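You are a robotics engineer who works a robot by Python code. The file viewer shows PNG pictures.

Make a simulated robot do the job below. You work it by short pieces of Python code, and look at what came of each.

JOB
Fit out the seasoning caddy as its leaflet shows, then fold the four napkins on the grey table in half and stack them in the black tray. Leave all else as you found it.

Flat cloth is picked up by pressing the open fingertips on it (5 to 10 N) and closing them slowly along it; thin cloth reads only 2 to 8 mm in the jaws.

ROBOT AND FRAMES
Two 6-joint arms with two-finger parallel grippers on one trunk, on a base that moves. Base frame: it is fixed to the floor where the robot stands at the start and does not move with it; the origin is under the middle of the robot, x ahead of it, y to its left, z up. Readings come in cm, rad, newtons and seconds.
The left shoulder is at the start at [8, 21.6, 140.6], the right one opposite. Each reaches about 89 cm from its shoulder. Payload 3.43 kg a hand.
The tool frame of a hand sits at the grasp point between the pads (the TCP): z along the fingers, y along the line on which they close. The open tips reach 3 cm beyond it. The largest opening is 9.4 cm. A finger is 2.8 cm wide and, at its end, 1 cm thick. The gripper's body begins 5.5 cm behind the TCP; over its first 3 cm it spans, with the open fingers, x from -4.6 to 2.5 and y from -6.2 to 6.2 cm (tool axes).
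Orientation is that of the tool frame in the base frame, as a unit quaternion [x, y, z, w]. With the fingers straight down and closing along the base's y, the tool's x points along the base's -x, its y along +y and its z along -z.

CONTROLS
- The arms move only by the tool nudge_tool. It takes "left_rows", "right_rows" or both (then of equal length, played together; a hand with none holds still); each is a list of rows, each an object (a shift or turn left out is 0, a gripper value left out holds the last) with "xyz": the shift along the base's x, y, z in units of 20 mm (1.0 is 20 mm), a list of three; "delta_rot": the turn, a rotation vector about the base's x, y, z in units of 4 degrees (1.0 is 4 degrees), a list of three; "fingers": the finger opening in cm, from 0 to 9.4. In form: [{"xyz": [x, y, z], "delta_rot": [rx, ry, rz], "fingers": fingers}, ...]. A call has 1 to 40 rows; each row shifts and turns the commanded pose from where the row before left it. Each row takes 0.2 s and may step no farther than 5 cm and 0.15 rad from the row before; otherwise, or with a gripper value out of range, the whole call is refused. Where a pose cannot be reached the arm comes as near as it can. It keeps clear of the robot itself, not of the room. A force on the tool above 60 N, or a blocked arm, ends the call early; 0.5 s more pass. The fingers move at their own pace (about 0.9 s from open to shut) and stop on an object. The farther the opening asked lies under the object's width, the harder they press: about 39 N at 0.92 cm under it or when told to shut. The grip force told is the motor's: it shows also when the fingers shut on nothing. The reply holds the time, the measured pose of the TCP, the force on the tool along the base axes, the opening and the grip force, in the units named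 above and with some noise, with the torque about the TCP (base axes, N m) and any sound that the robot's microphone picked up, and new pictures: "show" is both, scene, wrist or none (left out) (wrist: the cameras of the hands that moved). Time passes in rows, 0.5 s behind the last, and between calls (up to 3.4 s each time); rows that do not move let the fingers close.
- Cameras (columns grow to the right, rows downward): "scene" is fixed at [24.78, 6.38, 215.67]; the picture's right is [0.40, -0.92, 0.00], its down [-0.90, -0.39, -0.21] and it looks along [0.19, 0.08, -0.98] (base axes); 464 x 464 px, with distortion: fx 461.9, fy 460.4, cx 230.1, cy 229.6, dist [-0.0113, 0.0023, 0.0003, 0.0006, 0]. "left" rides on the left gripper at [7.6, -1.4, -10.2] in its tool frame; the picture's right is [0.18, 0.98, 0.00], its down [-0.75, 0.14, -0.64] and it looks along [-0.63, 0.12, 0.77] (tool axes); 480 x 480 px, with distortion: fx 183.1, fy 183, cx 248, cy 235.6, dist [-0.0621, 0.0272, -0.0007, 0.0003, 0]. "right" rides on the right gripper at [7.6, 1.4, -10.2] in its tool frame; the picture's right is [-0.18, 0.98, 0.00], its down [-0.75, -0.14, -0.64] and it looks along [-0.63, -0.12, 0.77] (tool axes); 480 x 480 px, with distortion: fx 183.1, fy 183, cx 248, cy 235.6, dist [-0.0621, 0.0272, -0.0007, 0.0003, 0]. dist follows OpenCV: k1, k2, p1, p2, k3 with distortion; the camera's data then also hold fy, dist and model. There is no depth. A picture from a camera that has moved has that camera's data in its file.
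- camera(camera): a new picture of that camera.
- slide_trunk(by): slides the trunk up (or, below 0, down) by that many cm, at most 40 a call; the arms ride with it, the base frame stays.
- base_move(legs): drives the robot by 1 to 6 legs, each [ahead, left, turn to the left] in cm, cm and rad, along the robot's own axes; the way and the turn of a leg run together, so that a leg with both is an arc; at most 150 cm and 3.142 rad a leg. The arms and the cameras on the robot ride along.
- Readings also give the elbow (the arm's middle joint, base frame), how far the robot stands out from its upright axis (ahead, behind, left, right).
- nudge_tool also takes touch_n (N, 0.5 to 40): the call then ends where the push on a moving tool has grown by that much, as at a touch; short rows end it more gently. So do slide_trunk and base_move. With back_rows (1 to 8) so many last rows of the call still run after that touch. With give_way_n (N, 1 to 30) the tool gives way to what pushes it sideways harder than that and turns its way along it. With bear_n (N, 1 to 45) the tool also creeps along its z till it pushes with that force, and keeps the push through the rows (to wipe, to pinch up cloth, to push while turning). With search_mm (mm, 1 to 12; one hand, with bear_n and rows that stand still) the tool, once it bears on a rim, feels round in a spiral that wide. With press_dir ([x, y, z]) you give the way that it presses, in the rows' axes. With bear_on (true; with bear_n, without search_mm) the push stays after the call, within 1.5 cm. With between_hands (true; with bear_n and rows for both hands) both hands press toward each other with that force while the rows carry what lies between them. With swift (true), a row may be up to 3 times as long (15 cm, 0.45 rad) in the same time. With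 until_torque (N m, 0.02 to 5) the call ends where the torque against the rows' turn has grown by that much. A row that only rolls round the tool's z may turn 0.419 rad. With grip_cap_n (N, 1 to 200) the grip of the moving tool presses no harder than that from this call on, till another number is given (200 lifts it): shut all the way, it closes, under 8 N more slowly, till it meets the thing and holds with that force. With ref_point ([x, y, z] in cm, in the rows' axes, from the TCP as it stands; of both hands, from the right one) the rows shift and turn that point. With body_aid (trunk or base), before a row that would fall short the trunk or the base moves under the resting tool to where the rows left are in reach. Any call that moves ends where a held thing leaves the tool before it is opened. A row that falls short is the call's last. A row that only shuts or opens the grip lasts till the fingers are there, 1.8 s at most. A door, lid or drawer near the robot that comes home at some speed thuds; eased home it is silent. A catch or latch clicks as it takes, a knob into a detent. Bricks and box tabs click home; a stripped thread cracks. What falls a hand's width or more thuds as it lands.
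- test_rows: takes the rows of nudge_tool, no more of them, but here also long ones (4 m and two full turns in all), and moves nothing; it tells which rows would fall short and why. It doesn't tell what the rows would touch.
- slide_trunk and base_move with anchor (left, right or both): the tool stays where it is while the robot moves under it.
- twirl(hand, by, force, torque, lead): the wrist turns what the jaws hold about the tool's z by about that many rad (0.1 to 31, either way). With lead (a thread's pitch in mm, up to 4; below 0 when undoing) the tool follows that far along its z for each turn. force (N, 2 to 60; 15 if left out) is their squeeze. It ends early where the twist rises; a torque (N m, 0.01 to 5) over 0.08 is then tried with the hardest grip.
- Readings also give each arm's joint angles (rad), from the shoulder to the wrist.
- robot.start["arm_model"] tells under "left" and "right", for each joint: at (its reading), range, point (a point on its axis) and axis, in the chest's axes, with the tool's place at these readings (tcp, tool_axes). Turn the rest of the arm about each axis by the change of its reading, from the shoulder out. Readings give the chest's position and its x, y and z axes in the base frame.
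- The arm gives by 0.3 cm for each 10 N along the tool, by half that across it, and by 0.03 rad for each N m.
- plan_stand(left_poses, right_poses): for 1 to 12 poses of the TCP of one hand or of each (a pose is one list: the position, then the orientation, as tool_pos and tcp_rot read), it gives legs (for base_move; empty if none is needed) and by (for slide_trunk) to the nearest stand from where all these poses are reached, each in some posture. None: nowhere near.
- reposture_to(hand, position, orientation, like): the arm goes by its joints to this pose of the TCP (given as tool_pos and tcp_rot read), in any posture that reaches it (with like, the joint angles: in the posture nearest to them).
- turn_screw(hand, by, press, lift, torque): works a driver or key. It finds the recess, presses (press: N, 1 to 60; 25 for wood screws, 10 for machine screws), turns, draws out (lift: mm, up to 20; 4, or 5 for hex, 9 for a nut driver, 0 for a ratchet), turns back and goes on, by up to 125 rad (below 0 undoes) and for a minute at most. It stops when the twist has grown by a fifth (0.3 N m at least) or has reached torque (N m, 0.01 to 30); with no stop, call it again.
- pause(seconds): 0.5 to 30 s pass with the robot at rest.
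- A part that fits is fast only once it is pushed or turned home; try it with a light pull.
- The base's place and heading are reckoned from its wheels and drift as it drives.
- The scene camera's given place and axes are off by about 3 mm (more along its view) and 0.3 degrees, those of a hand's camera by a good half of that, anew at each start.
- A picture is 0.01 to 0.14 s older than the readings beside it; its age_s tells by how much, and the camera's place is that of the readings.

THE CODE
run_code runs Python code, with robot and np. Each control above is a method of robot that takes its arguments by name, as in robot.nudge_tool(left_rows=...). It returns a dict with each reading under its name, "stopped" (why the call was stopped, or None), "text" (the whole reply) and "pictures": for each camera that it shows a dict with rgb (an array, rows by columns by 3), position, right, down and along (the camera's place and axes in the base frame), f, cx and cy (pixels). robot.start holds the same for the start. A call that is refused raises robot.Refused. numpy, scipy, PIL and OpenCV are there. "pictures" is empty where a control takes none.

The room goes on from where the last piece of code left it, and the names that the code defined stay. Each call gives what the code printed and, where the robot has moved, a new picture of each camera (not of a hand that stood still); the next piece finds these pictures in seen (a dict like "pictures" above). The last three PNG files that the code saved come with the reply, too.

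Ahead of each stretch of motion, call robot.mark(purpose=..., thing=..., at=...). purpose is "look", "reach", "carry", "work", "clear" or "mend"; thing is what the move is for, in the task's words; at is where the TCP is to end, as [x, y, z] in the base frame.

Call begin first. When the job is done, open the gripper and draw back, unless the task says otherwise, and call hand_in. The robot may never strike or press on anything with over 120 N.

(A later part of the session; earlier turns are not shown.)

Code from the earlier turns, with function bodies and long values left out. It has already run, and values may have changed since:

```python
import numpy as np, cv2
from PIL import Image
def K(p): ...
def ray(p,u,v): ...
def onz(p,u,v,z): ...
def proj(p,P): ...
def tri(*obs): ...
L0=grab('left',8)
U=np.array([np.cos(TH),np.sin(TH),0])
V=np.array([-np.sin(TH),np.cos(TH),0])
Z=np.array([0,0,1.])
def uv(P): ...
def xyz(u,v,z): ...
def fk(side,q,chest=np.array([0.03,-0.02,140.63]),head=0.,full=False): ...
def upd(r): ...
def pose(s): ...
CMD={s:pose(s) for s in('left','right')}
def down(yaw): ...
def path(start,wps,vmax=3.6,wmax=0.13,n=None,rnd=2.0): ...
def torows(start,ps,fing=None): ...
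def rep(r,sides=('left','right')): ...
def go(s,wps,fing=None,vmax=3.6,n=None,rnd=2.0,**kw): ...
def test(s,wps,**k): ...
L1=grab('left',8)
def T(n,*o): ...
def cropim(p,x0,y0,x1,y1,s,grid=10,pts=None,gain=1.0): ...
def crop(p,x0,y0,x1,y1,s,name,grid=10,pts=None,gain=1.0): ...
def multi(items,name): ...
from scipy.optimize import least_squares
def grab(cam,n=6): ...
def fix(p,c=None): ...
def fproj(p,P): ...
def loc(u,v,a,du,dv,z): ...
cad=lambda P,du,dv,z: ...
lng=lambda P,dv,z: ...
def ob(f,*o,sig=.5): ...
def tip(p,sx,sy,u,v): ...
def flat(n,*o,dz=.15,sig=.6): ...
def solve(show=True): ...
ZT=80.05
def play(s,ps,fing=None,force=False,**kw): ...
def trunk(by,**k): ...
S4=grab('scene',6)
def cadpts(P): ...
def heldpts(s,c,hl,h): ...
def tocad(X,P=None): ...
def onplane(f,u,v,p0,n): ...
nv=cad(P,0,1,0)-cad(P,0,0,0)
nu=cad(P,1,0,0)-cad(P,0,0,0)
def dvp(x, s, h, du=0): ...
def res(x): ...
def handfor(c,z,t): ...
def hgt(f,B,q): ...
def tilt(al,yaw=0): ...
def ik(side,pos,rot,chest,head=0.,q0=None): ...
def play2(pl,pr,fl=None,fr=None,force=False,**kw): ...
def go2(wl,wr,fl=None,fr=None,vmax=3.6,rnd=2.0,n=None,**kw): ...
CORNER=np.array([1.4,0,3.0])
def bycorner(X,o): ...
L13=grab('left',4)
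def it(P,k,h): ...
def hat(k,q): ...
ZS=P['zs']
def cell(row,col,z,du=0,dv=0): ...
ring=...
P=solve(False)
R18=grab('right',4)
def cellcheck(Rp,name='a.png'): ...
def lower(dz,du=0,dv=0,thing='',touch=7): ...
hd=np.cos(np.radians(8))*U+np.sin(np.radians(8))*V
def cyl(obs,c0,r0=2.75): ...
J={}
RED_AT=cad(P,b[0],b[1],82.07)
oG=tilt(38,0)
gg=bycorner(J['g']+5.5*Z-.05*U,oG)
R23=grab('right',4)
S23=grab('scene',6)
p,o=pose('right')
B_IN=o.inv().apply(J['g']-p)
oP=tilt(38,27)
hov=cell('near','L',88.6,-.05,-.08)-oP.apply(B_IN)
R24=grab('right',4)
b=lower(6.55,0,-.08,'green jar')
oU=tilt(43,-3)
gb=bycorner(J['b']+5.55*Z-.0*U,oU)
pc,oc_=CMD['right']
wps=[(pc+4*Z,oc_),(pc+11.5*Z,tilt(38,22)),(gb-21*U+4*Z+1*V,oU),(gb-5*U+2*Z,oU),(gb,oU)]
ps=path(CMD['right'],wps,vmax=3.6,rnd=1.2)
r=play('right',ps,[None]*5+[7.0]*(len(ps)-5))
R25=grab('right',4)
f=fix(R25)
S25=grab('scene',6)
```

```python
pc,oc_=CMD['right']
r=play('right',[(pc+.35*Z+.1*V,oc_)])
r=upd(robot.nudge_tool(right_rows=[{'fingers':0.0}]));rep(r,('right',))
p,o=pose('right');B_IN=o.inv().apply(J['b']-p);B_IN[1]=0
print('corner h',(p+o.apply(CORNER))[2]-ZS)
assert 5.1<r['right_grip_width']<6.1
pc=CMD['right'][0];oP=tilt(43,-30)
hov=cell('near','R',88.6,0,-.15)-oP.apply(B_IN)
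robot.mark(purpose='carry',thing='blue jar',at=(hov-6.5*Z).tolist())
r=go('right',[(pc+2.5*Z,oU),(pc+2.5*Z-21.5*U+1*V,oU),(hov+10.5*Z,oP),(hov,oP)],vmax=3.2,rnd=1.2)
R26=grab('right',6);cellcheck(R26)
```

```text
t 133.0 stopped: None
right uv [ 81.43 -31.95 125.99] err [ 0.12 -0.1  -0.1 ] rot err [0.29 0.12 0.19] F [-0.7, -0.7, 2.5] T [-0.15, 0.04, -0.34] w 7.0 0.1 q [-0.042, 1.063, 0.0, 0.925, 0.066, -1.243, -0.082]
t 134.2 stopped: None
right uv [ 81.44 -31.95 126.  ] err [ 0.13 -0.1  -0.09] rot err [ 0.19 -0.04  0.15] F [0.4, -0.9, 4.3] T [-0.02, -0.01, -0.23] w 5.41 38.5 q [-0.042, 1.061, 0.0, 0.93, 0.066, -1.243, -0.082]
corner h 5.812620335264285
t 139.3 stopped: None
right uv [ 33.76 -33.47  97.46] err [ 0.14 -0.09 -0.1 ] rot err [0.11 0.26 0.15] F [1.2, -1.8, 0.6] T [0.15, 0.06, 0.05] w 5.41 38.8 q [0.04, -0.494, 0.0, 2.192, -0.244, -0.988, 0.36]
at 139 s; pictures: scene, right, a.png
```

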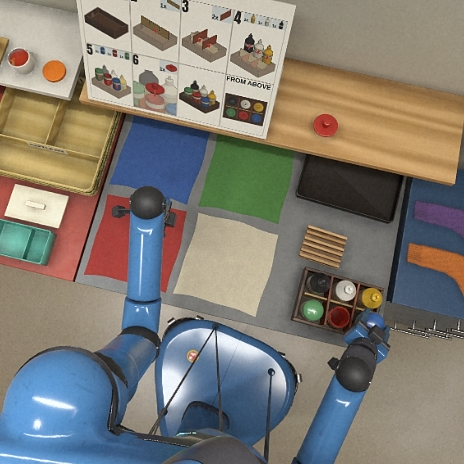

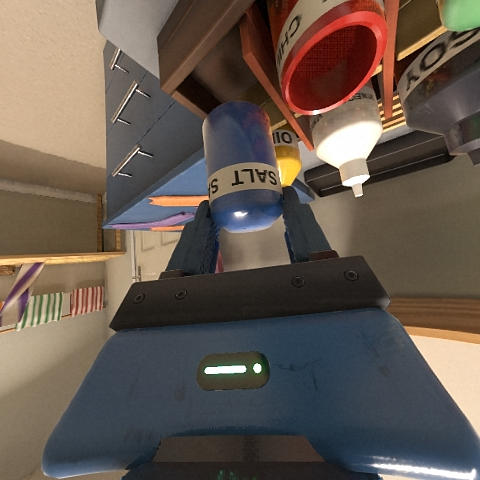

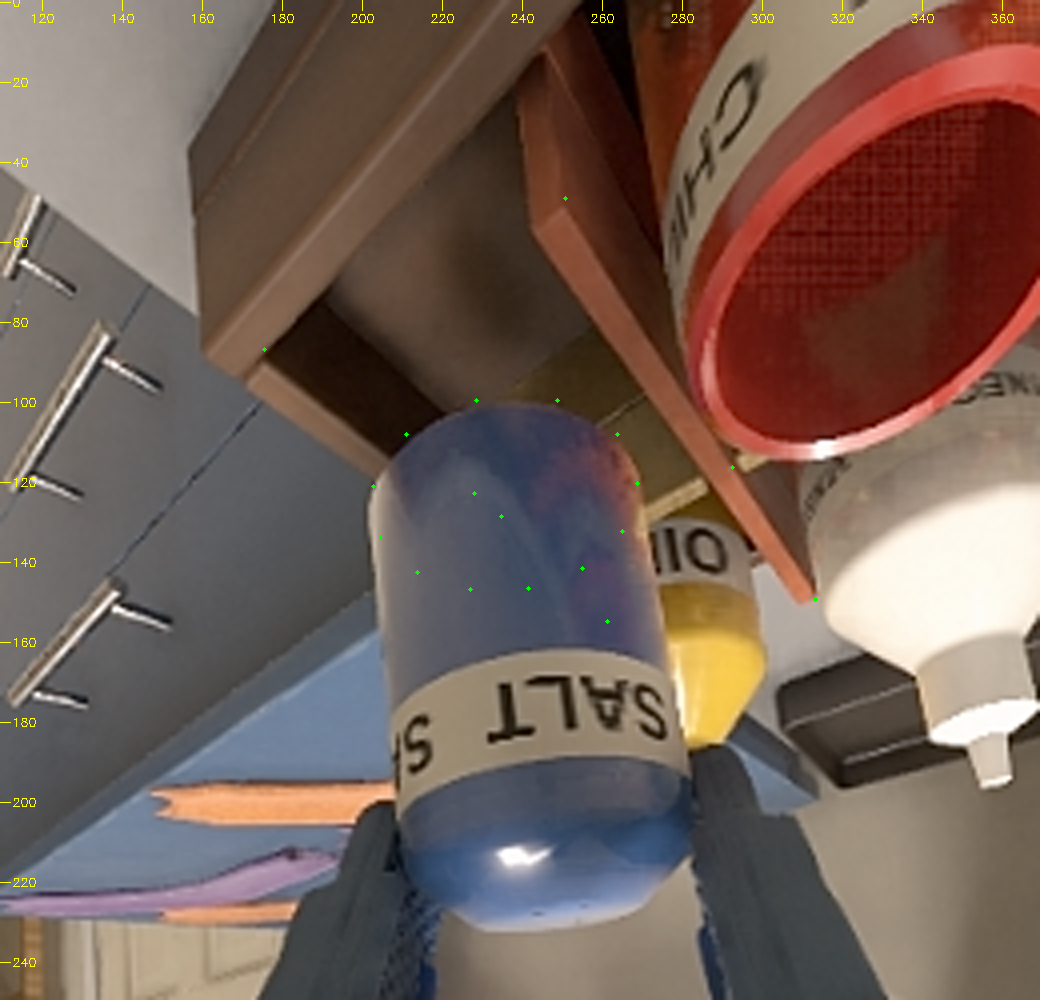

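```python
b=lower(6.3,-.05,0,'blue jar')
assert b[2]<82.5
robot.mark(purpose='clear',thing='blue jar',at=(CMD['right'][0]+5*Z).tolist())
r=upd(robot.nudge_tool(right_rows=[{'fingers':6.3}]));rep(r,('right',))
S27=grab('scene',16)
fs=fix(S27)
crop(S27,285,258,395,345,11,'a.png',gain=1.3,pts=[fproj(fs,cad(P,a,b,87.45)) for a in(0,-6.75,6.8) for b in(-3.55,3.65)]+[fproj(fs,cad(P,0,b,87.45)) for b in (-10.4,10.45)])
```

```text
t 142.7 stopped: None
right uv [ 33.67 -33.48  90.99] err [ 0.1  -0.1   0.13] rot err [ 0.15 -0.15  0.18] F [1.8, -2.2, 6.0] T [0.11, 0.34, 0.16] w 5.41 39.2 q [0.045, -0.482, 0.0, 1.977, -0.283, -0.785, 0.424]
bottom [-3.49 -7.4  82.03]
t 144.3 stopped: None
right uv [ 33.68 -33.49  90.95] err [ 0.11 -0.11  0.09] rot err [ 0.18 -0.01  0.19] F [1.9, -1.7, 3.3] T [0.13, 0.29, 0.17] w 6.32 0.1 q [0.044, -0.482, 0.0, 1.977, -0.283, -0.787, 0.426]
at 144 s; pictures: scene, right, a.png
```

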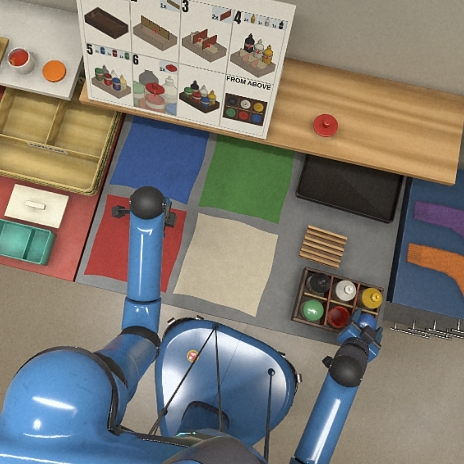

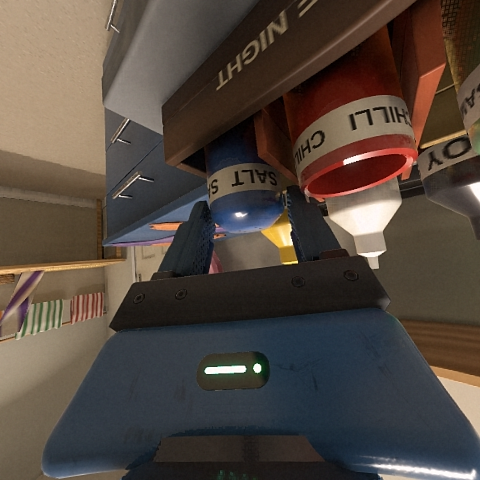

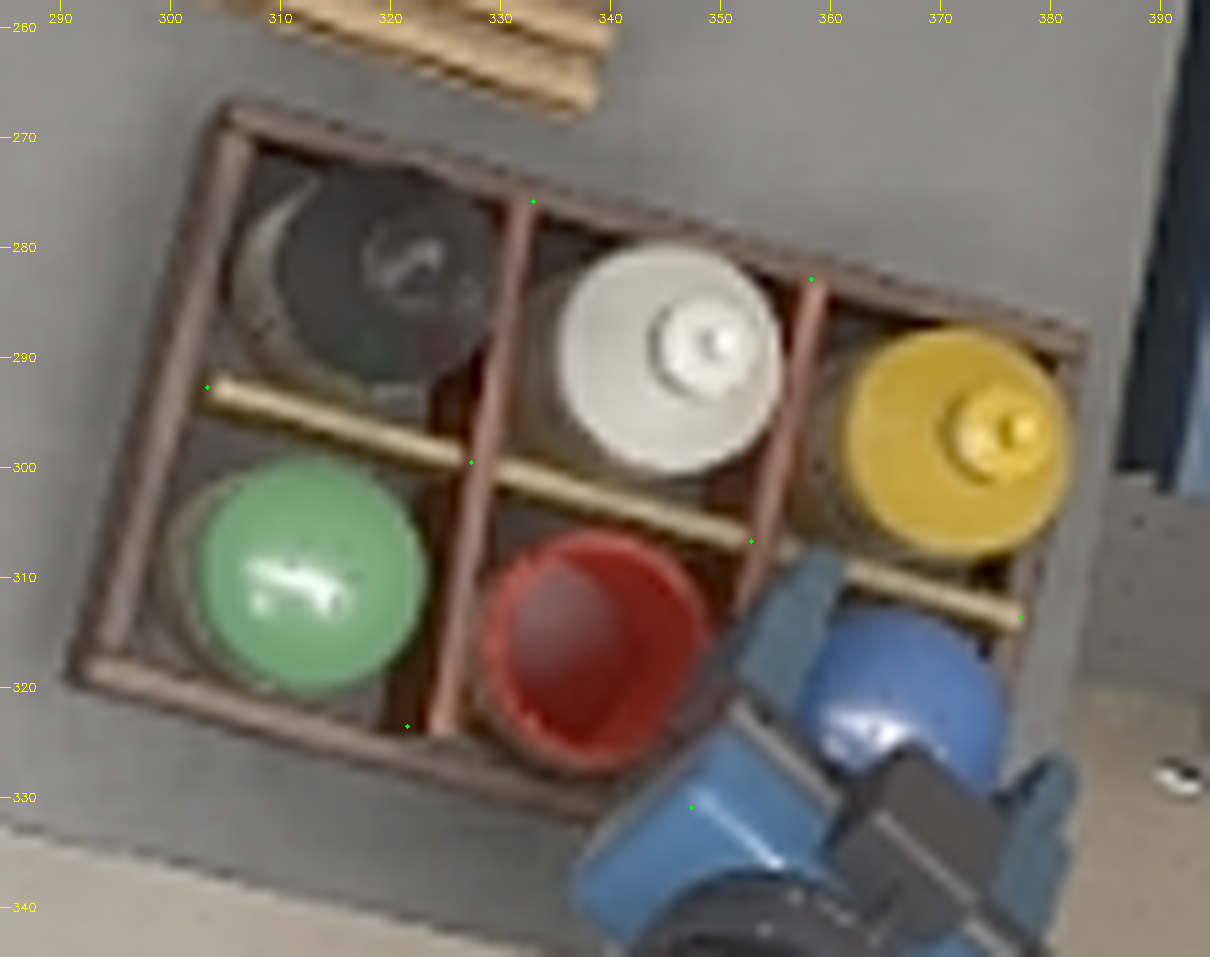

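```python
FC=np.array([-1.4,0,3.0])   # forward fingertip corner
oM=tilt(45,P['ca'])
pre=cad(P,-8.6,3.12,88.3)-oM.apply(FC)
pc,oc_=CMD['right']
ps=path(CMD['right'],[(pc+4.5*Z,oc_),(pre+3*Z-1.5*nu-2*nv,oM),(pre,oM)],vmax=2.4,rnd=.9)
robot.mark(purpose='mend',thing='left short divider',at=pre.tolist())
r=play('right',ps,[None]*3+[2.0]*(len(ps)-3))
R28=grab('right',6);f=fix(R28)
pts=[fproj(f,x) for x in [cad(P,-6.75,b,87.45) for b in (2.45,3.05,3.35,3.95)]+ring(RED_AT+7.3*Z,2.78,24)]
crop(R28,130,90,370,270,5,'a.png',10,pts=pts,gain=1.2)
```

```text
t 147.1 stopped: None
right uv [ 26.86 -23.06  89.36] err [ 0.1  -0.06 -0.07] rot err [-0.09  0.2   0.18] F [-0.7, -0.6, 3.8] T [-0.21, -0.07, -0.14] w 2.04 0.0 q [-0.204, -0.721, 0.0, 2.012, -0.105, -0.515, 0.141]
at 147 s; pictures: scene, right, a.png
```

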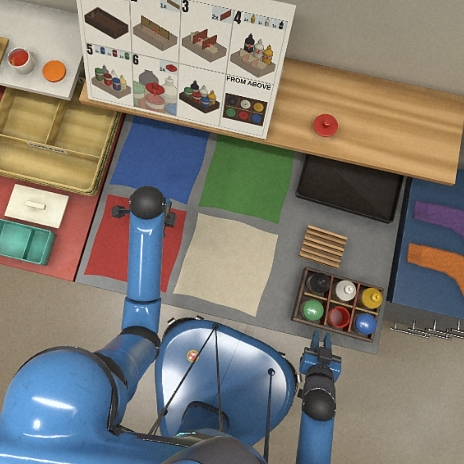

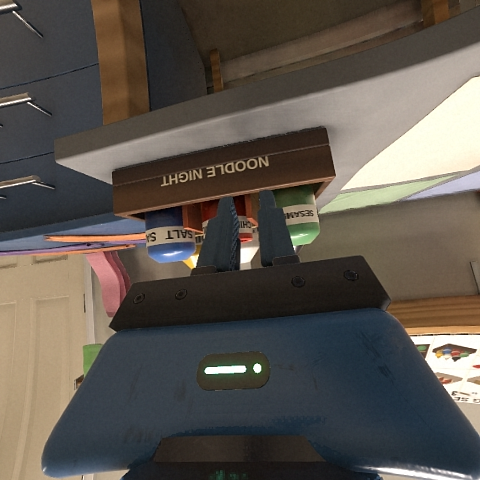

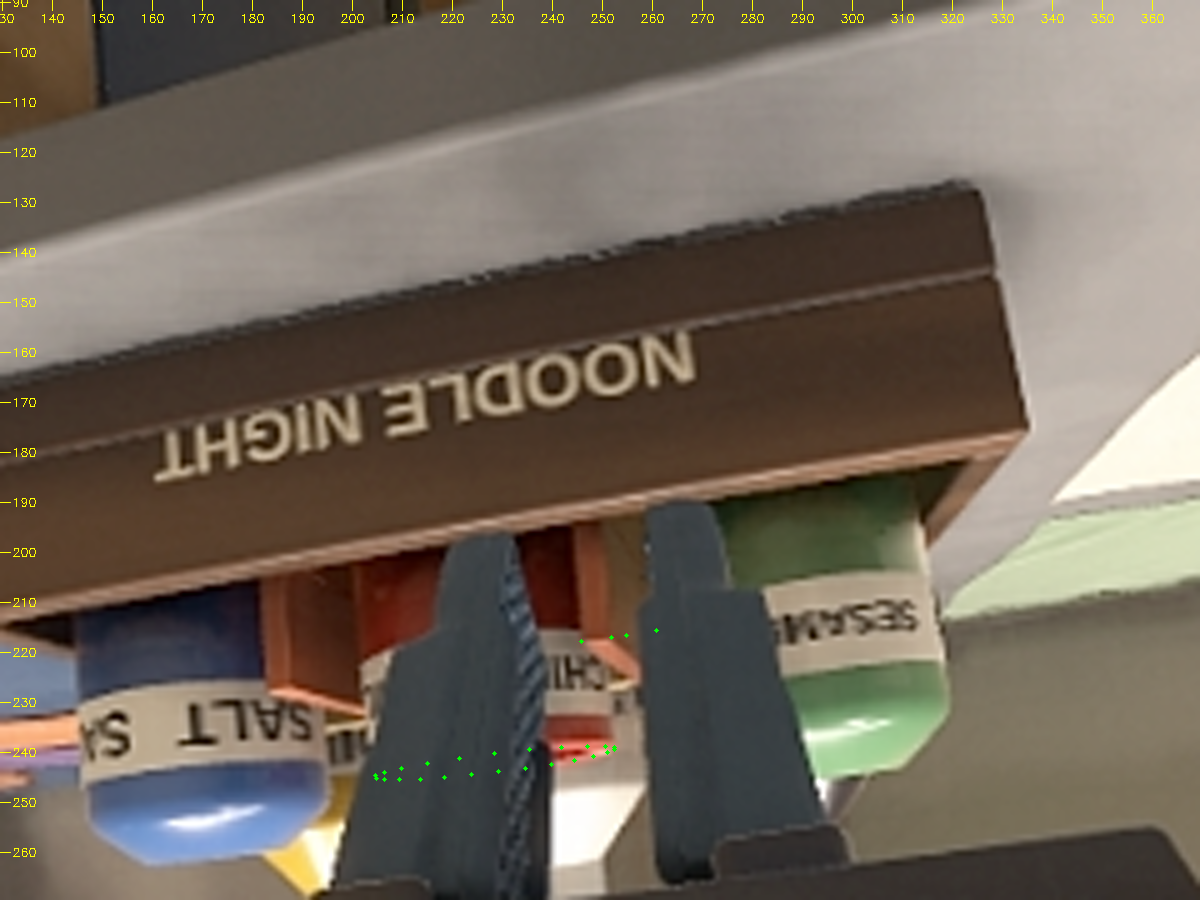

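```python
a_=cad(P,-6.25,3.15,87.1)-oM.apply(FC)
robot.mark(purpose='mend',thing='left short divider',at=a_.tolist())
r=go('right',[(a_,oM)],vmax=.8,touch_n=8)
assert not r['stopped']
ps=[(a_+.2*nv,oM),(a_+.45*nv,oM),(a_+.6*nv,oM),(a_+.6*nv,oM)]
r=play('right',ps,[0.0,None,None,None],grip_cap_n=10)
R29=grab('right',3);S29=grab('scene',10);fs=fix(S29)
crop(S29,285,258,395,345,9,'a.png',gain=1.3,pts=[fproj(fs,cad(P,a,b,87.45)) for a in(0,-6.75,6.8) for b in(-3.55,3.65)]+[fproj(fs,cad(P,0,b,87.45)) for b in (-10.4,10.45)])
```

```text
t 148.8 stopped: None
right uv [ 29.2  -23.17  88.14] err [ 0.09 -0.09 -0.09] rot err [-0.16  0.34  0.02] F [0.2, -0.6, 2.8] T [-0.26, 0.02, -0.23] w 2.04 0.0 q [-0.192, -0.648, 0.0, 1.95, -0.086, -0.524, 0.117]
t 150.2 stopped: None
right uv [ 29.27 -22.54  88.19] err [ 0.14 -0.06 -0.04] rot err [ 0.21 -0.15  0.41] F [0.2, 0.2, 3.1] T [-0.18, 0.01, -0.57] w 0.51 29.8 q [-0.239, -0.648, 0.0, 1.946, -0.141, -0.518, 0.195]
at 150 s; pictures: scene, right, a.png
```

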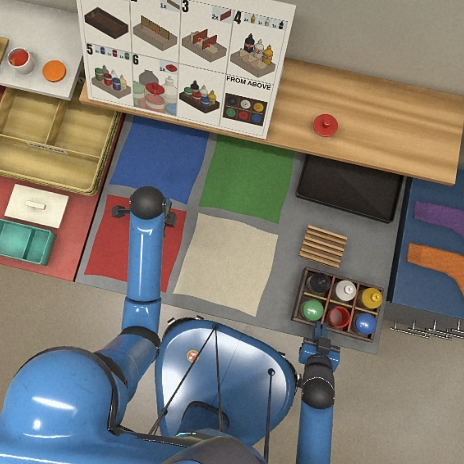

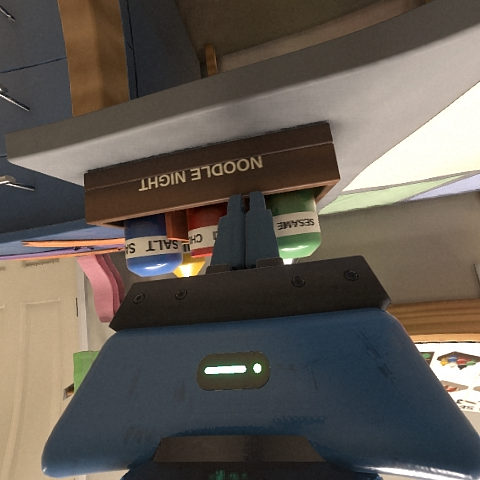

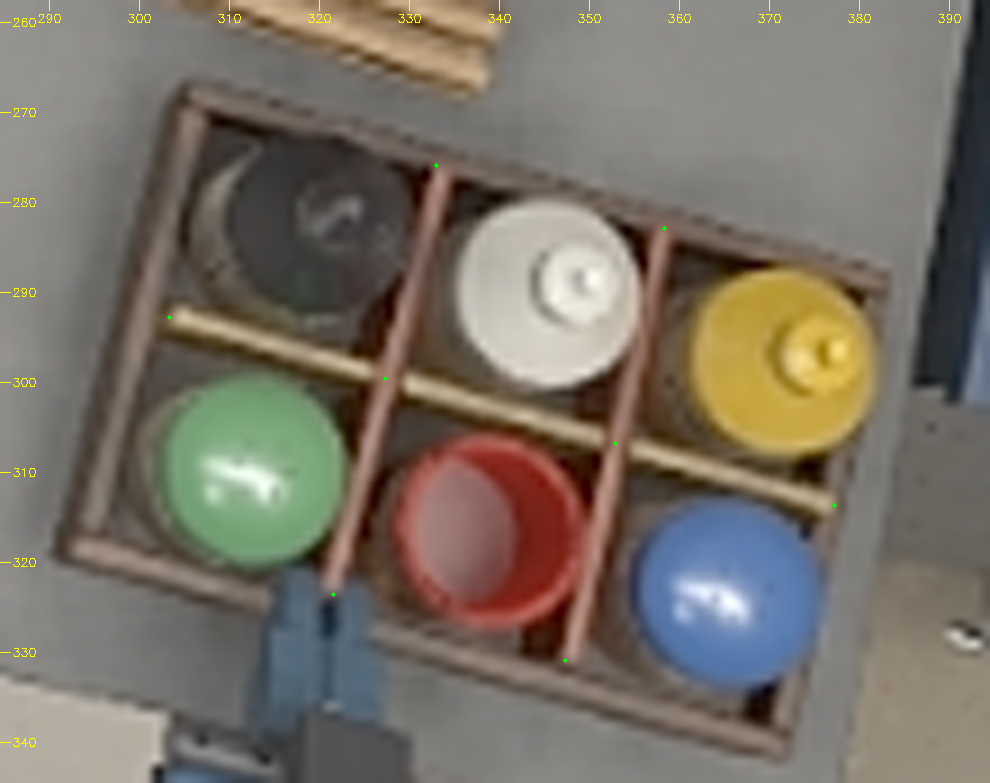

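```python
robot.mark(purpose='clear',thing='left short divider',at=(CMD['right'][0]+4*Z-2*nu).tolist())
r=upd(robot.nudge_tool(right_rows=[{'fingers':1.7}],grip_cap_n=200))
oL=tilt(38,8)
gl=bycorner(it(P,'l',1.35)-.05*U,oL)
pc,oc_=CMD['right']
ps=path(CMD['right'],[(pc+3*Z-2*nu,oc_),(pc+17*Z+1*nu,oc_),(gl-14*hd+6*Z,oL),(gl-3*hd+3.5*Z,oL),(gl,oL)],vmax=3.6,rnd=1.2)
robot.mark(purpose='reach',thing='red lid',at=gl.tolist())
r=play('right',ps,[None]*5+[3.4]*(len(ps)-5))
R30=grab('right',4);f=fix(R30);S30=grab('scene',10)
multi([(R30,180,130,320,270,6,1,[fproj(f,x) for x in ring(it(P,'l',P['hk']),.78,8)+ring(it(P,'l',.73),2.8,16)]),(S30,295,265,385,345,6,1.3)],'a.png')
```

```text
t 155.9 stopped: None
right uv [ 73.46  -9.51 121.61] err [ 0.12 -0.08 -0.01] rot err [ 0.05 -0.07  0.07] F [-0.9, -0.4, 2.9] T [-0.28, -0.09, -0.09] w 3.4 0.0 q [-0.375, 0.826, 0.0, 1.307, -0.035, -1.468, 0.047]
at 156 s; pictures: scene, right, a.png
```

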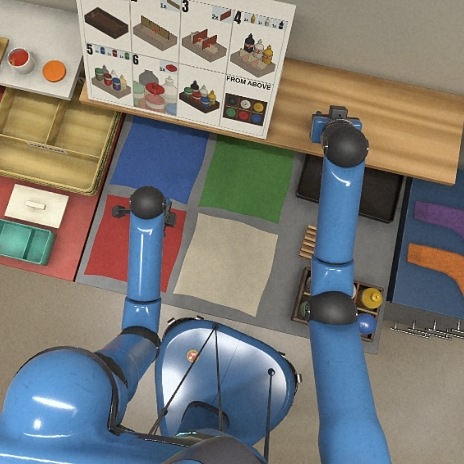

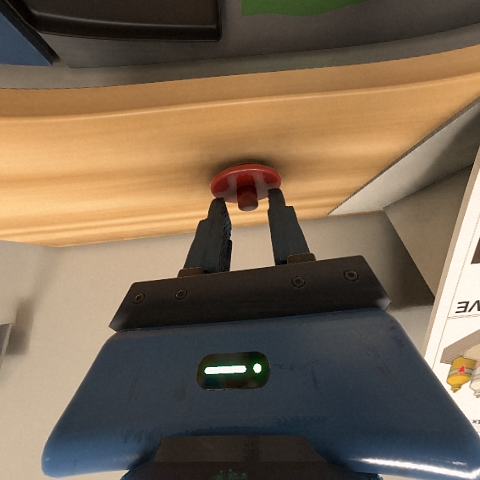

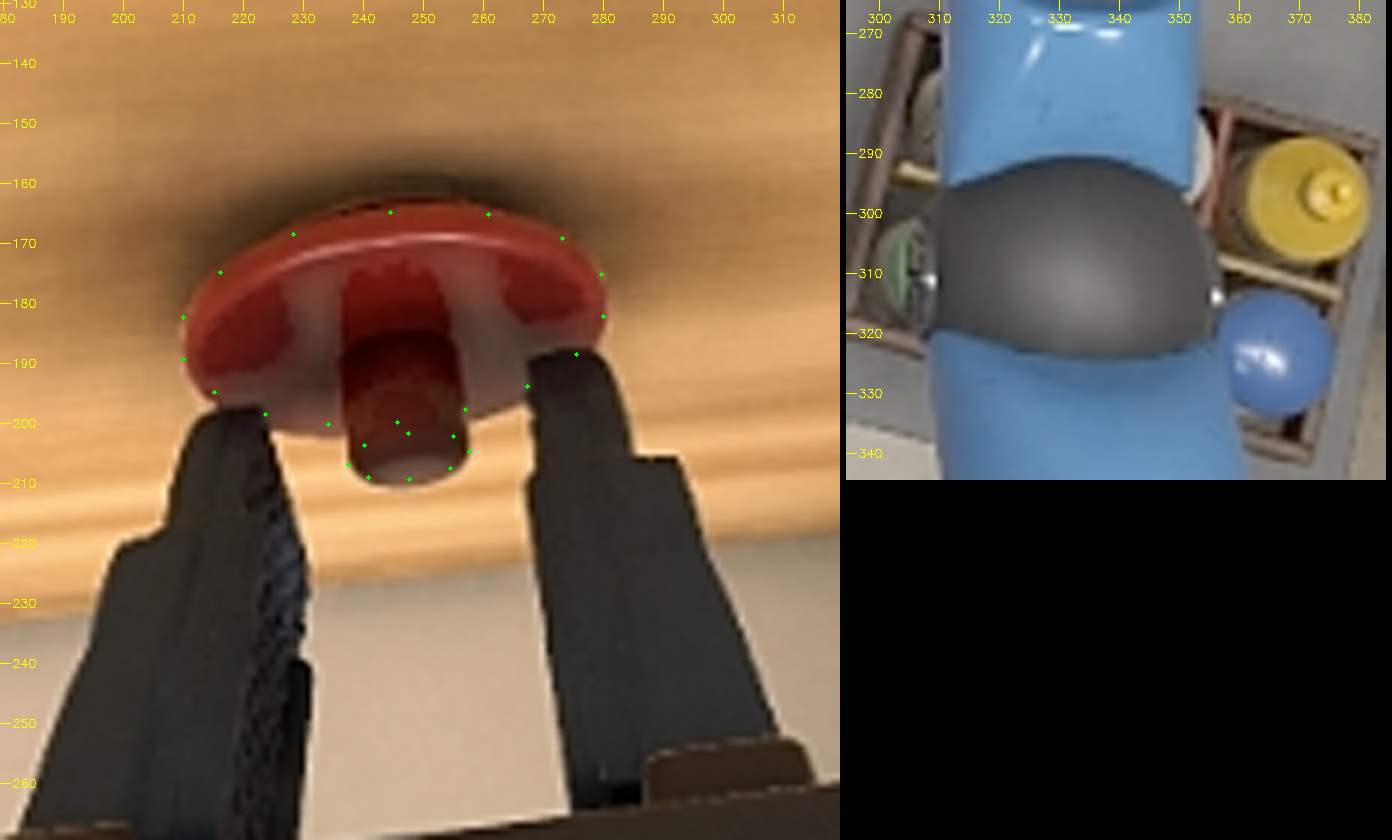

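```python
print('red from scene',tocad(onz(fix(S29),339,316.5,89.35)),'placed',tocad(RED_AT))
r=upd(robot.nudge_tool(right_rows=[{'fingers':0.0}]));rep(r,('right',))
p,o=pose('right');B_IN=o.inv().apply(it(P,'l',0)-p);B_IN[1]=0
assert 1.1<r['right_grip_width']<2.1
pc=CMD['right'][0];oP=tilt(38,0)
hov=RED_AT+(7.3+1.4)*Z-oP.apply(B_IN)
robot.mark(purpose='carry',thing='red lid',at=(hov-2*Z).tolist())
r=go('right',[(pc+3.5*Z,oL),(pc+4*Z-13*hd,oL),(hov+10*Z,oP),(hov,oP)],vmax=3.4,rnd=1.2)
R31=grab('right',6);f=fix(R31);p,o=R31['tool'];S31=grab('scene',8)
c=p+o.apply(B_IN)
crop(R31,180,110,320,240,8,'a.png',gain=1.2,pts=[fproj(f,x) for x in ring(RED_AT+7.3*Z,2.78,24)+ring(c+.8*Z,2.8,12)])
```

```text
red from scene [-3.77 -0.09 89.35] placed [-3.62 -0.23 82.07]
t 156.6 stopped: None
right uv [ 73.5   -9.51 121.57] err [ 0.16 -0.08 -0.05] rot err [ 0.05 -0.07  0.07] F [-0.6, -0.2, 2.9] T [-0.2, 0.03, -0.16] w 1.39 38.6 q [-0.375, 0.826, 0.0, 1.306, -0.035, -1.466, 0.047]
t 161.4 stopped: None
right uv [ 34.18 -26.87  95.27] err [ 0.14 -0.14 -0.03] rot err [0.16 0.27 0.18] F [-0.5, 0.1, 2.4] T [-0.16, -0.07, -0.18] w 1.39 39.2 q [0.063, -0.494, 0.0, 2.157, 0.178, -1.026, -0.284]
at 161 s; pictures: scene, right, a.png
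```

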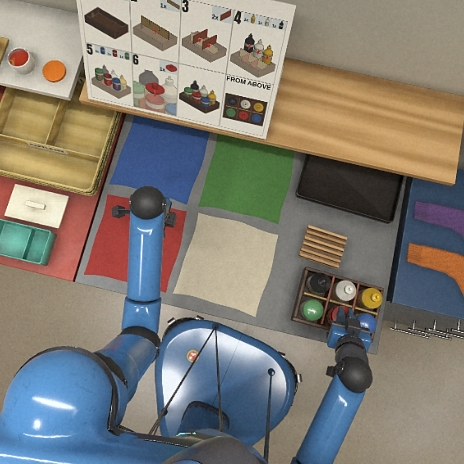

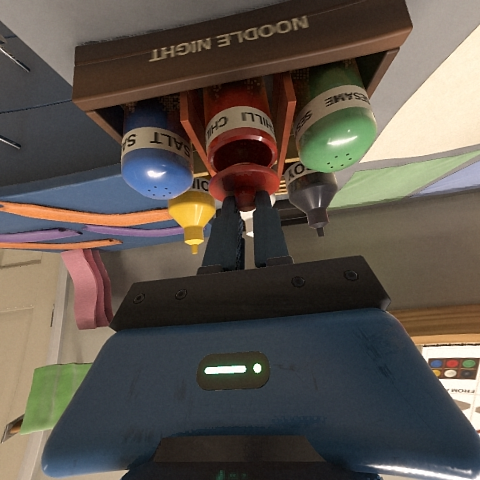

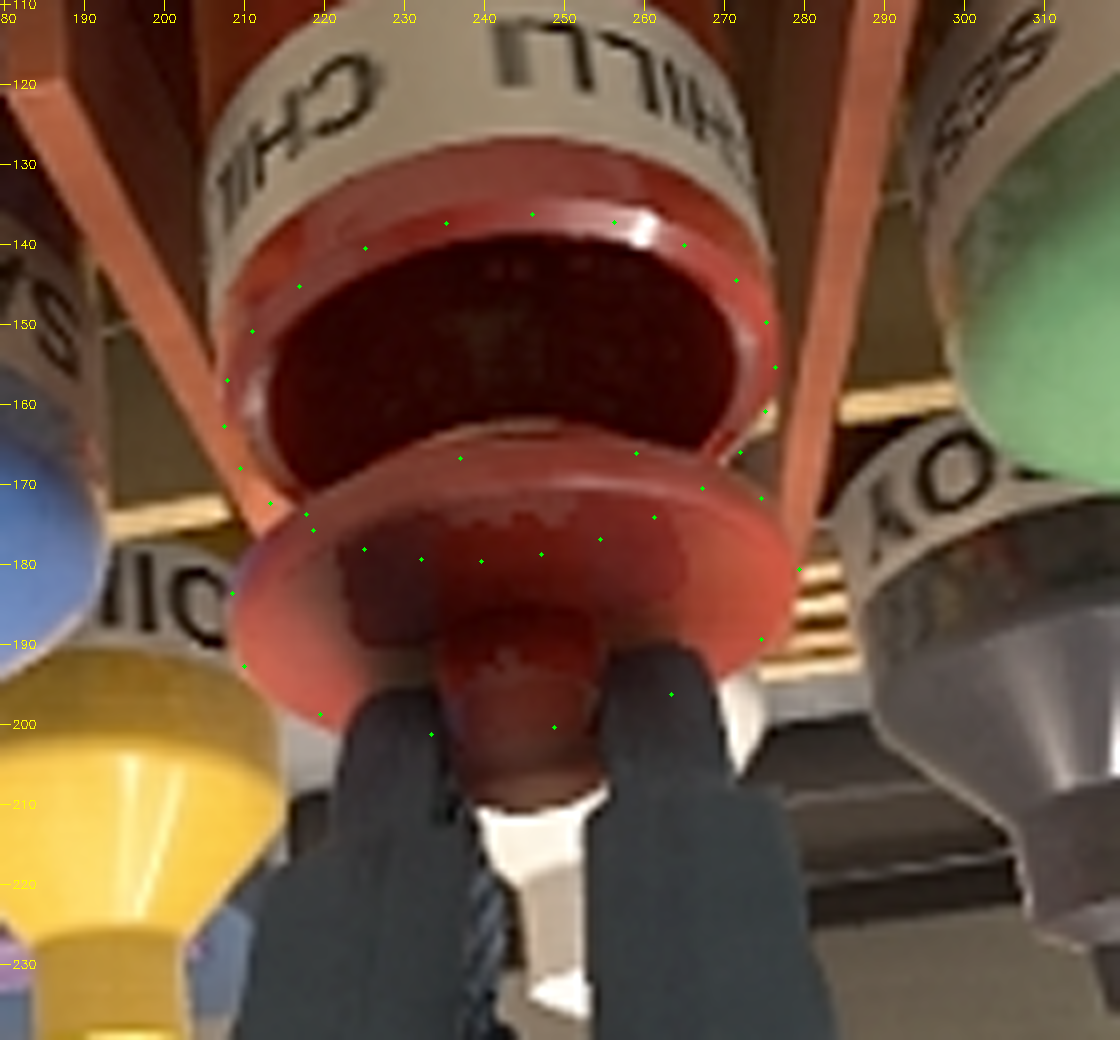

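```python
print(tocad(c))
pc,o=CMD['right'];p1=pc+(-3.72-tocad(c)[0])*nu+(-.22-tocad(c)[1])*nv
robot.mark(purpose='carry',thing='red lid',at=(p1-2*Z).tolist())
r=play('right',path(CMD['right'],[(p1-.4*Z,o),(p1-2.6*Z,o)],vmax=.35,rnd=0),touch_n=7)
p,o=pose('right');print(tocad(p+o.apply(B_IN)))
R32=grab('right',6)
crop(R32,180,110,320,240,8,'a.png',gain=1.3)
```

```text
[-3.49 -0.34 90.74]
t 164.2 stopped: stopped in row 11 (right hand): the force on the tool changed by as much as was asked; the commanded pose now lies on the row's line, as far along as the tool got
right uv [ 34.   -26.72  93.19] err [ 0.19 -0.12  0.49] rot err [ 0.09 -0.1   0.15] F [-0.4, -0.2, 3.8] T [-0.02, -0.13, -0.28] w 1.39 39.0 q [0.056, -0.499, 0.0, 2.094, 0.182, -0.951, -0.293]
[-3.65 -0.22 88.66]
at 164 s; pictures: scene, right, a.png
```

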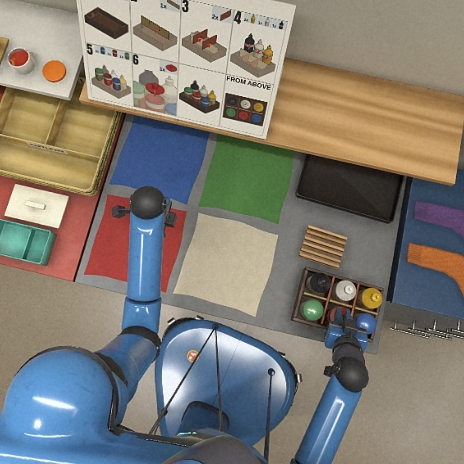

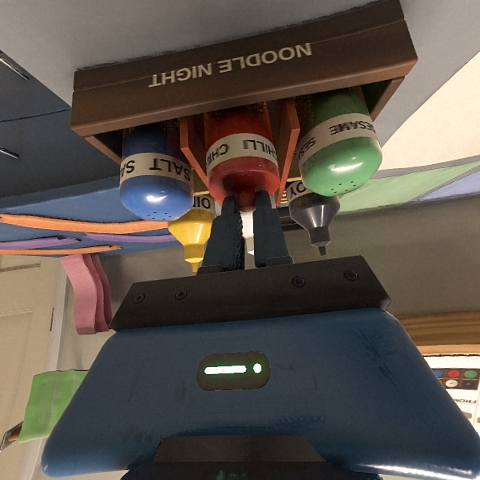

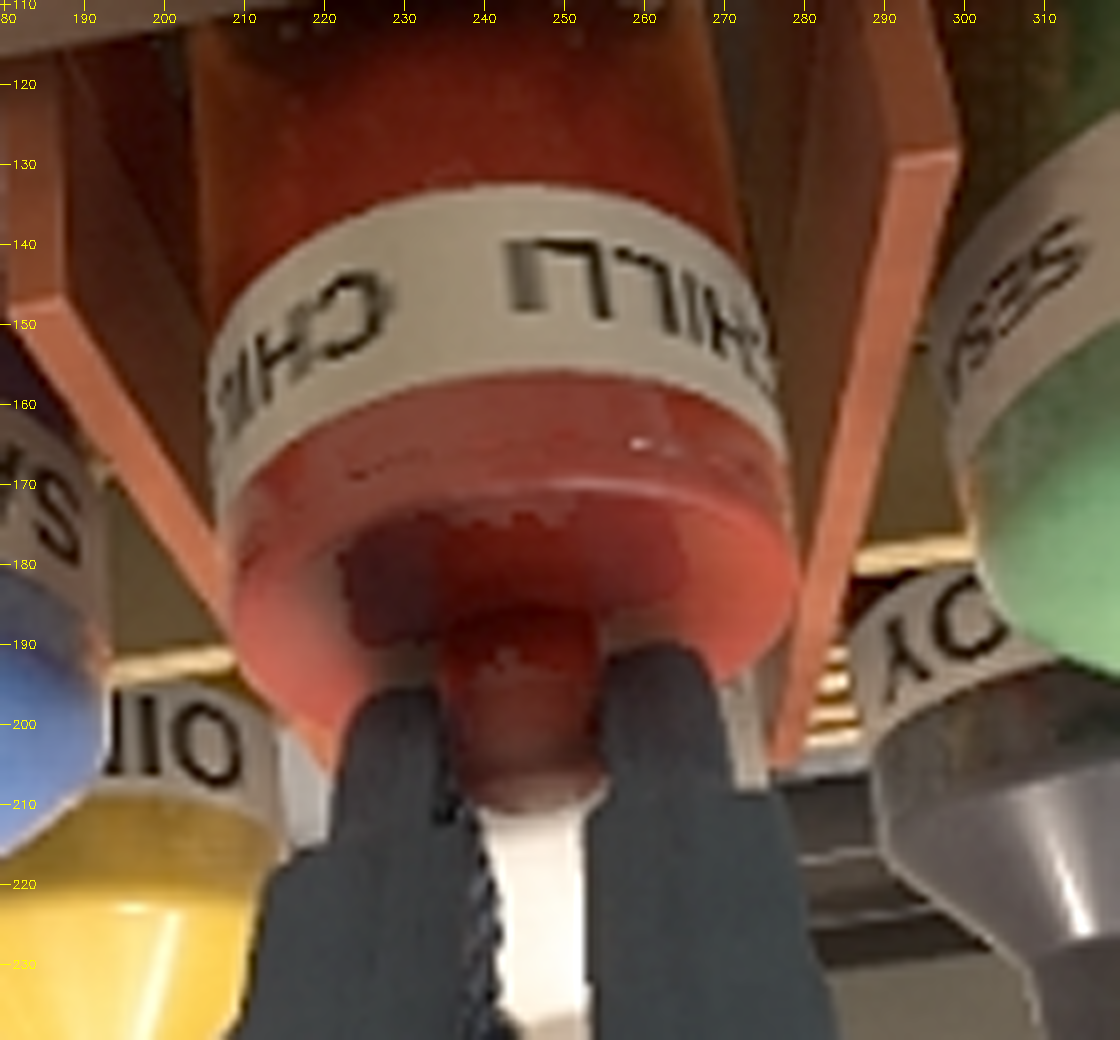

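```python
robot.mark(purpose='clear',thing='red lid',at=(CMD['right'][0]+10*Z).tolist())
r=upd(robot.nudge_tool(right_rows=[{'fingers':3.6}]))
S33=grab('scene',12)
crop(S33,285,145,415,235,10,'a.png',gain=1.8)
multi([(R18,165,130,310,200,9,1.8)],'b.png')
multi([(R30,0,0,260,80,5,2.0)],'c.png')
```

```text
at 165 s; pictures: scene, right, a.png, b.png, c.png
```

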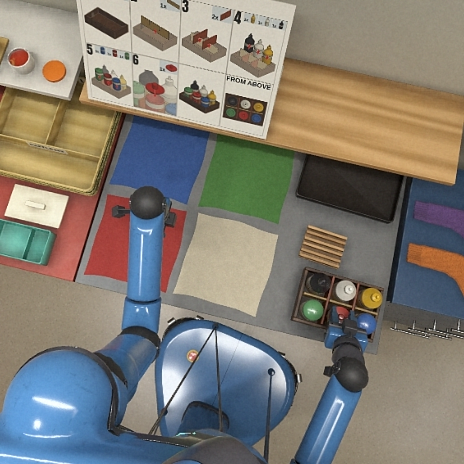

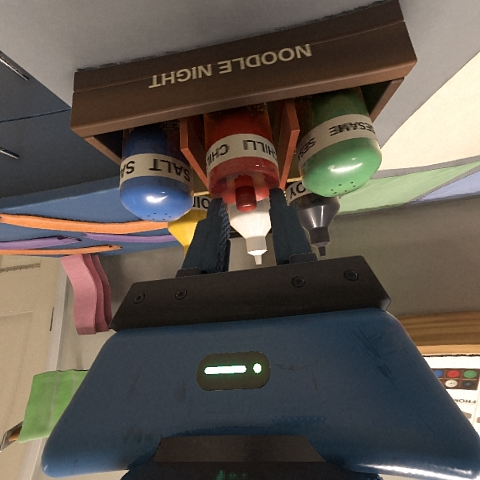

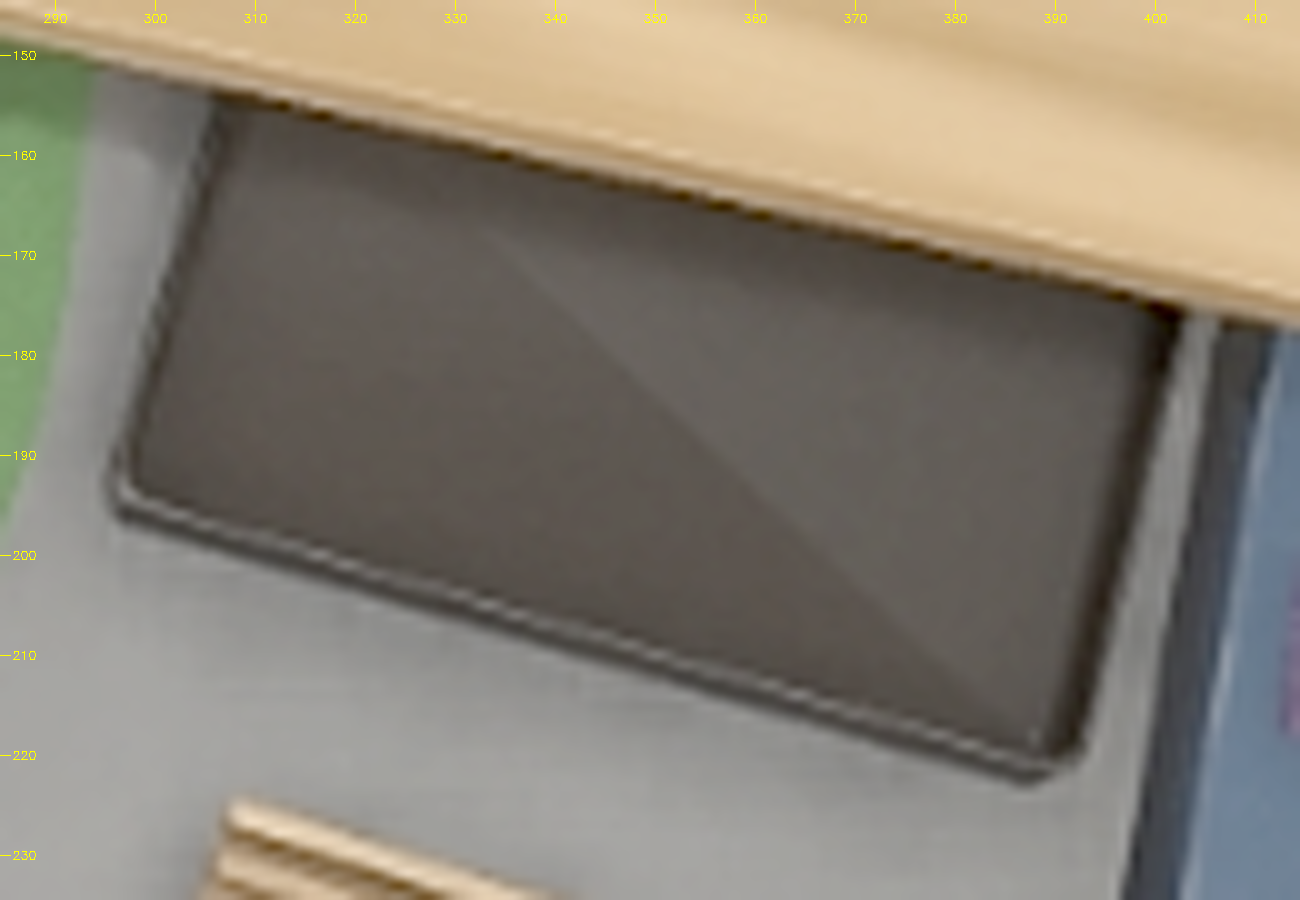

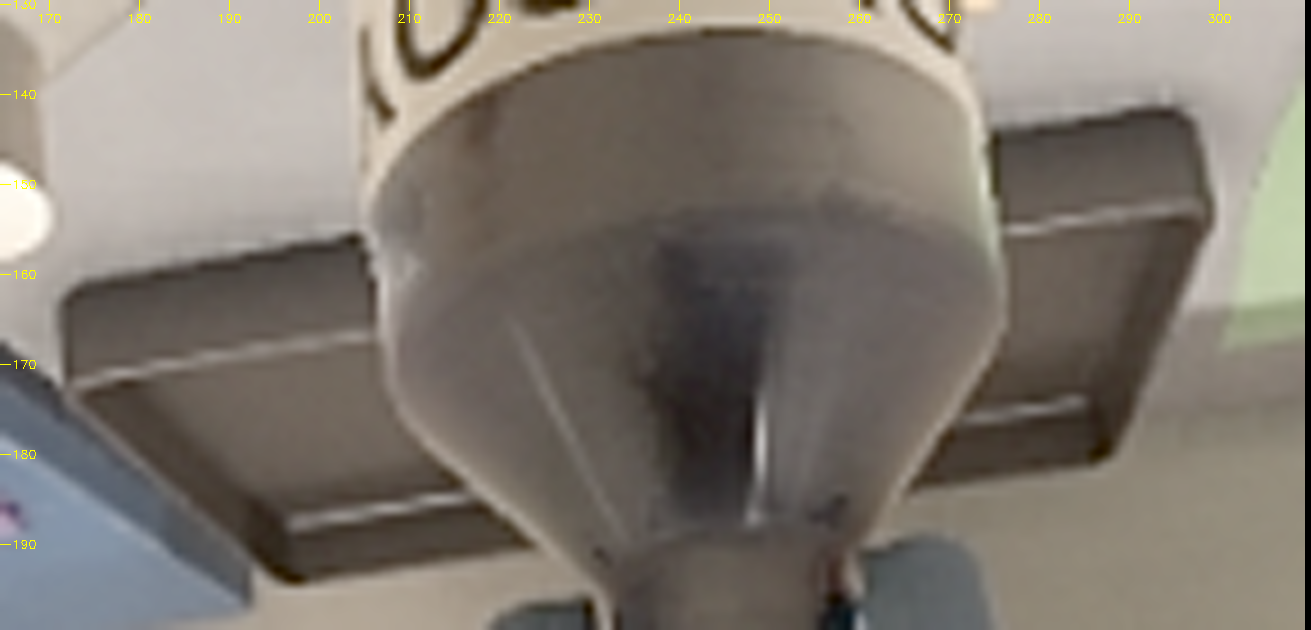

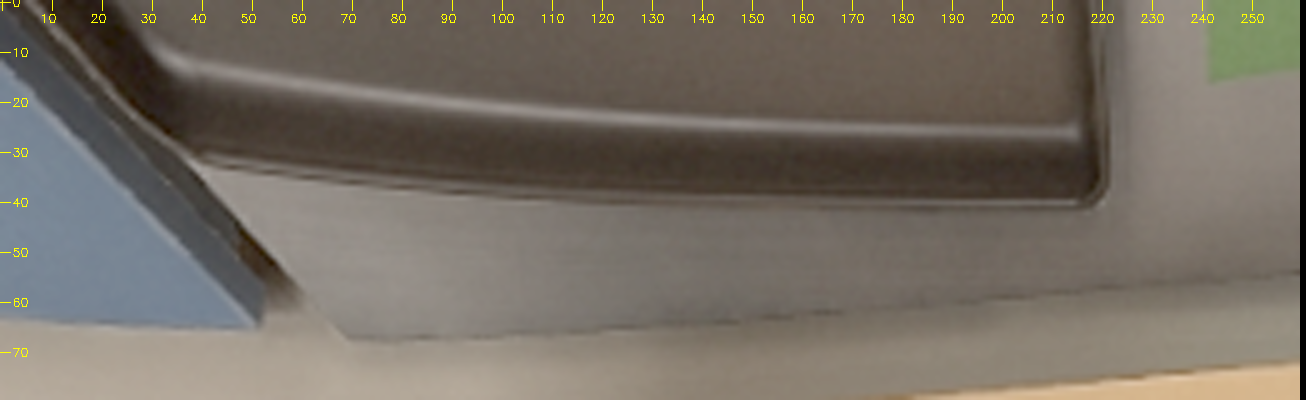

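```python
# rim lines: near(n) far(f) left(l) right(r)
RIM=[('n',S33,300,195.3),('n',S33,385,220.3),('n',R18,178,171.5),('n',R18,203,167),('n',R18,280,155),('n',R18,295,152.7),('n',L0,190,234.2),('n',L0,255,237.5),('n',L1,370,68),('n',L1,330,158),
('f',R30,70,35.5),('f',R30,200,40.3),('f',R18,205,193),('f',R18,280,181.3),('f',L1,470,173),('f',L1,380,264),
('l',S33,305,158),('l',S33,297,186),('l',R30,220.5,25),('l',L1,420,37),('l',L1,470,45.5),('l',L0,262,255),('l',R18,294,168),
('r',S33,402,178),('r',S33,393.5,213),('r',R30,18,14),('r',R18,182,183)]
def tl(x,X):
    d=np.array([X@U-x[0],X@V-x[1]]);a=np.radians(x[2]);return np.array([d[0]*np.cos(a)+d[1]*np.sin(a),-d[0]*np.sin(a)+d[1]*np.cos(a)])
def res(x):
    o=[]
    for k,p,u,v in RIM:
        d=tl(x,onz(fix(p),u,v,x[5]));o.append({'n':d[0]+x[3],'f':d[0]-x[3],'l':d[1]-x[4],'r':d[1]+x[4]}[k])
    return o
r_=least_squares(res,[74,-23,-3,8,15,83]);TR=r_.x;print(TR.round(2),np.round(r_.fun,1))
print('floor fillet',[uv(onz(fix(R30),120,23.3,z)) for z in(80.5,81)],[uv(onz(fix(L1),440,165,z)) for z in (80.5,81)],[uv(onz(fix(R18),205,186.7,z)) for z in(80.5,81)])
def topview(p,u0,u1,v0,v1,s=10,z=None):
    z=ZT+.15 if z is None else z
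    f=fix(p);uu=u1-(np.arange(int((u1-u0)*s))+.5)/s;vv=v1-(np.arange(int((v1-v0)*s))+.5)/s
    X=uu[:,None,None]*U+vv[None,:,None]*V+z*Z
    c=(X-f['position'])@np.linalg.inv(np.array([f['right'],f['down'],f['along']]))
    x,y=c[...,0]/c[...,2],c[...,1]/c[...,2];k1,k2,p1,p2,_=f['dist'];r2=x*x+y*y;k=1+k1*r2+k2*r2*r2
    mx=f['f']*(x*k+2*p1*x*y+p2*(r2+2*x*x))+f['cx'];my=f['fy']*(y*k+p1*(r2+2*y*y)+2*p2*x*y)+f['cy'];mx[c[...,2]<.1]=-9
    return cv2.remap(p['rgb'],mx.astype(np.float32),my.astype(np.float32),cv2.INTER_CUBIC)
def tv(p,u0,u1,v0,v1,s=10,z=None,gain=1.,step=5,pts=()):
    im=topview(p,u0,u1,v0,v1,s,z);im=np.ascontiguousarray((255*(im/255.)**(1/gain)).astype(np.uint8))
    for u in range(int(np.ceil(u0/step))*step,int(u1)+1,step):
        Y=int((u1-u)*s);cv2.putText(im,str(u),(2,Y+4),0,.4,(255,255,0),1)
        for v in range(int(np.ceil(v0/step))*step,int(v1)+1,step):
            X=int((v1-v)*s);cv2.drawMarker(im,(X,Y),(255,255,0),cv2.MARKER_CROSS,5,1)
    for v in range(int(np.ceil(v0/step))*step,int(v1)+1,step): cv2.putText(im,str(v),(int((v1-v)*s)-8,12),0,.4,(255,255,0),1)
    for u,v in pts: cv2.circle(im,(int((v1-v)*s),int((u1-u)*s)),3,(255,0,255),-1)
    return im
Image.fromarray(tv(S4,26,90,-42,52,14)).save('a.png')
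Image.fromarray(np.hstack([tv(L13,52,90,-10,52,11),tv(L0,52,90,-10,52,11)])).save('b.png')
```

```text
[ 75.21 -24.18  -3.56   8.45  14.9   82.68] [-0.1 -0.3  0.3  0.1  0.1  0.1 -0.  -0.  -0.  -0.2  0.3  0.2 -0.1 -0.5
  0.2 -0.1  0.1  0.1 -0.2  0.1  0.  -0.1  0.   0.2  0.3 -0.3 -0.3]
floor fillet [array([ 83.07, -26.99,  80.5 ]), array([ 82.82, -26.8 ,  81.  ])] [array([ 82.47, -18.21,  80.5 ]), array([ 81.92, -18.1 ,  81.  ])] [array([ 83.07, -36.43,  80.5 ]), array([ 81.86, -36.04,  81.  ])]
at 165 s; pictures: a.png, b.png
```

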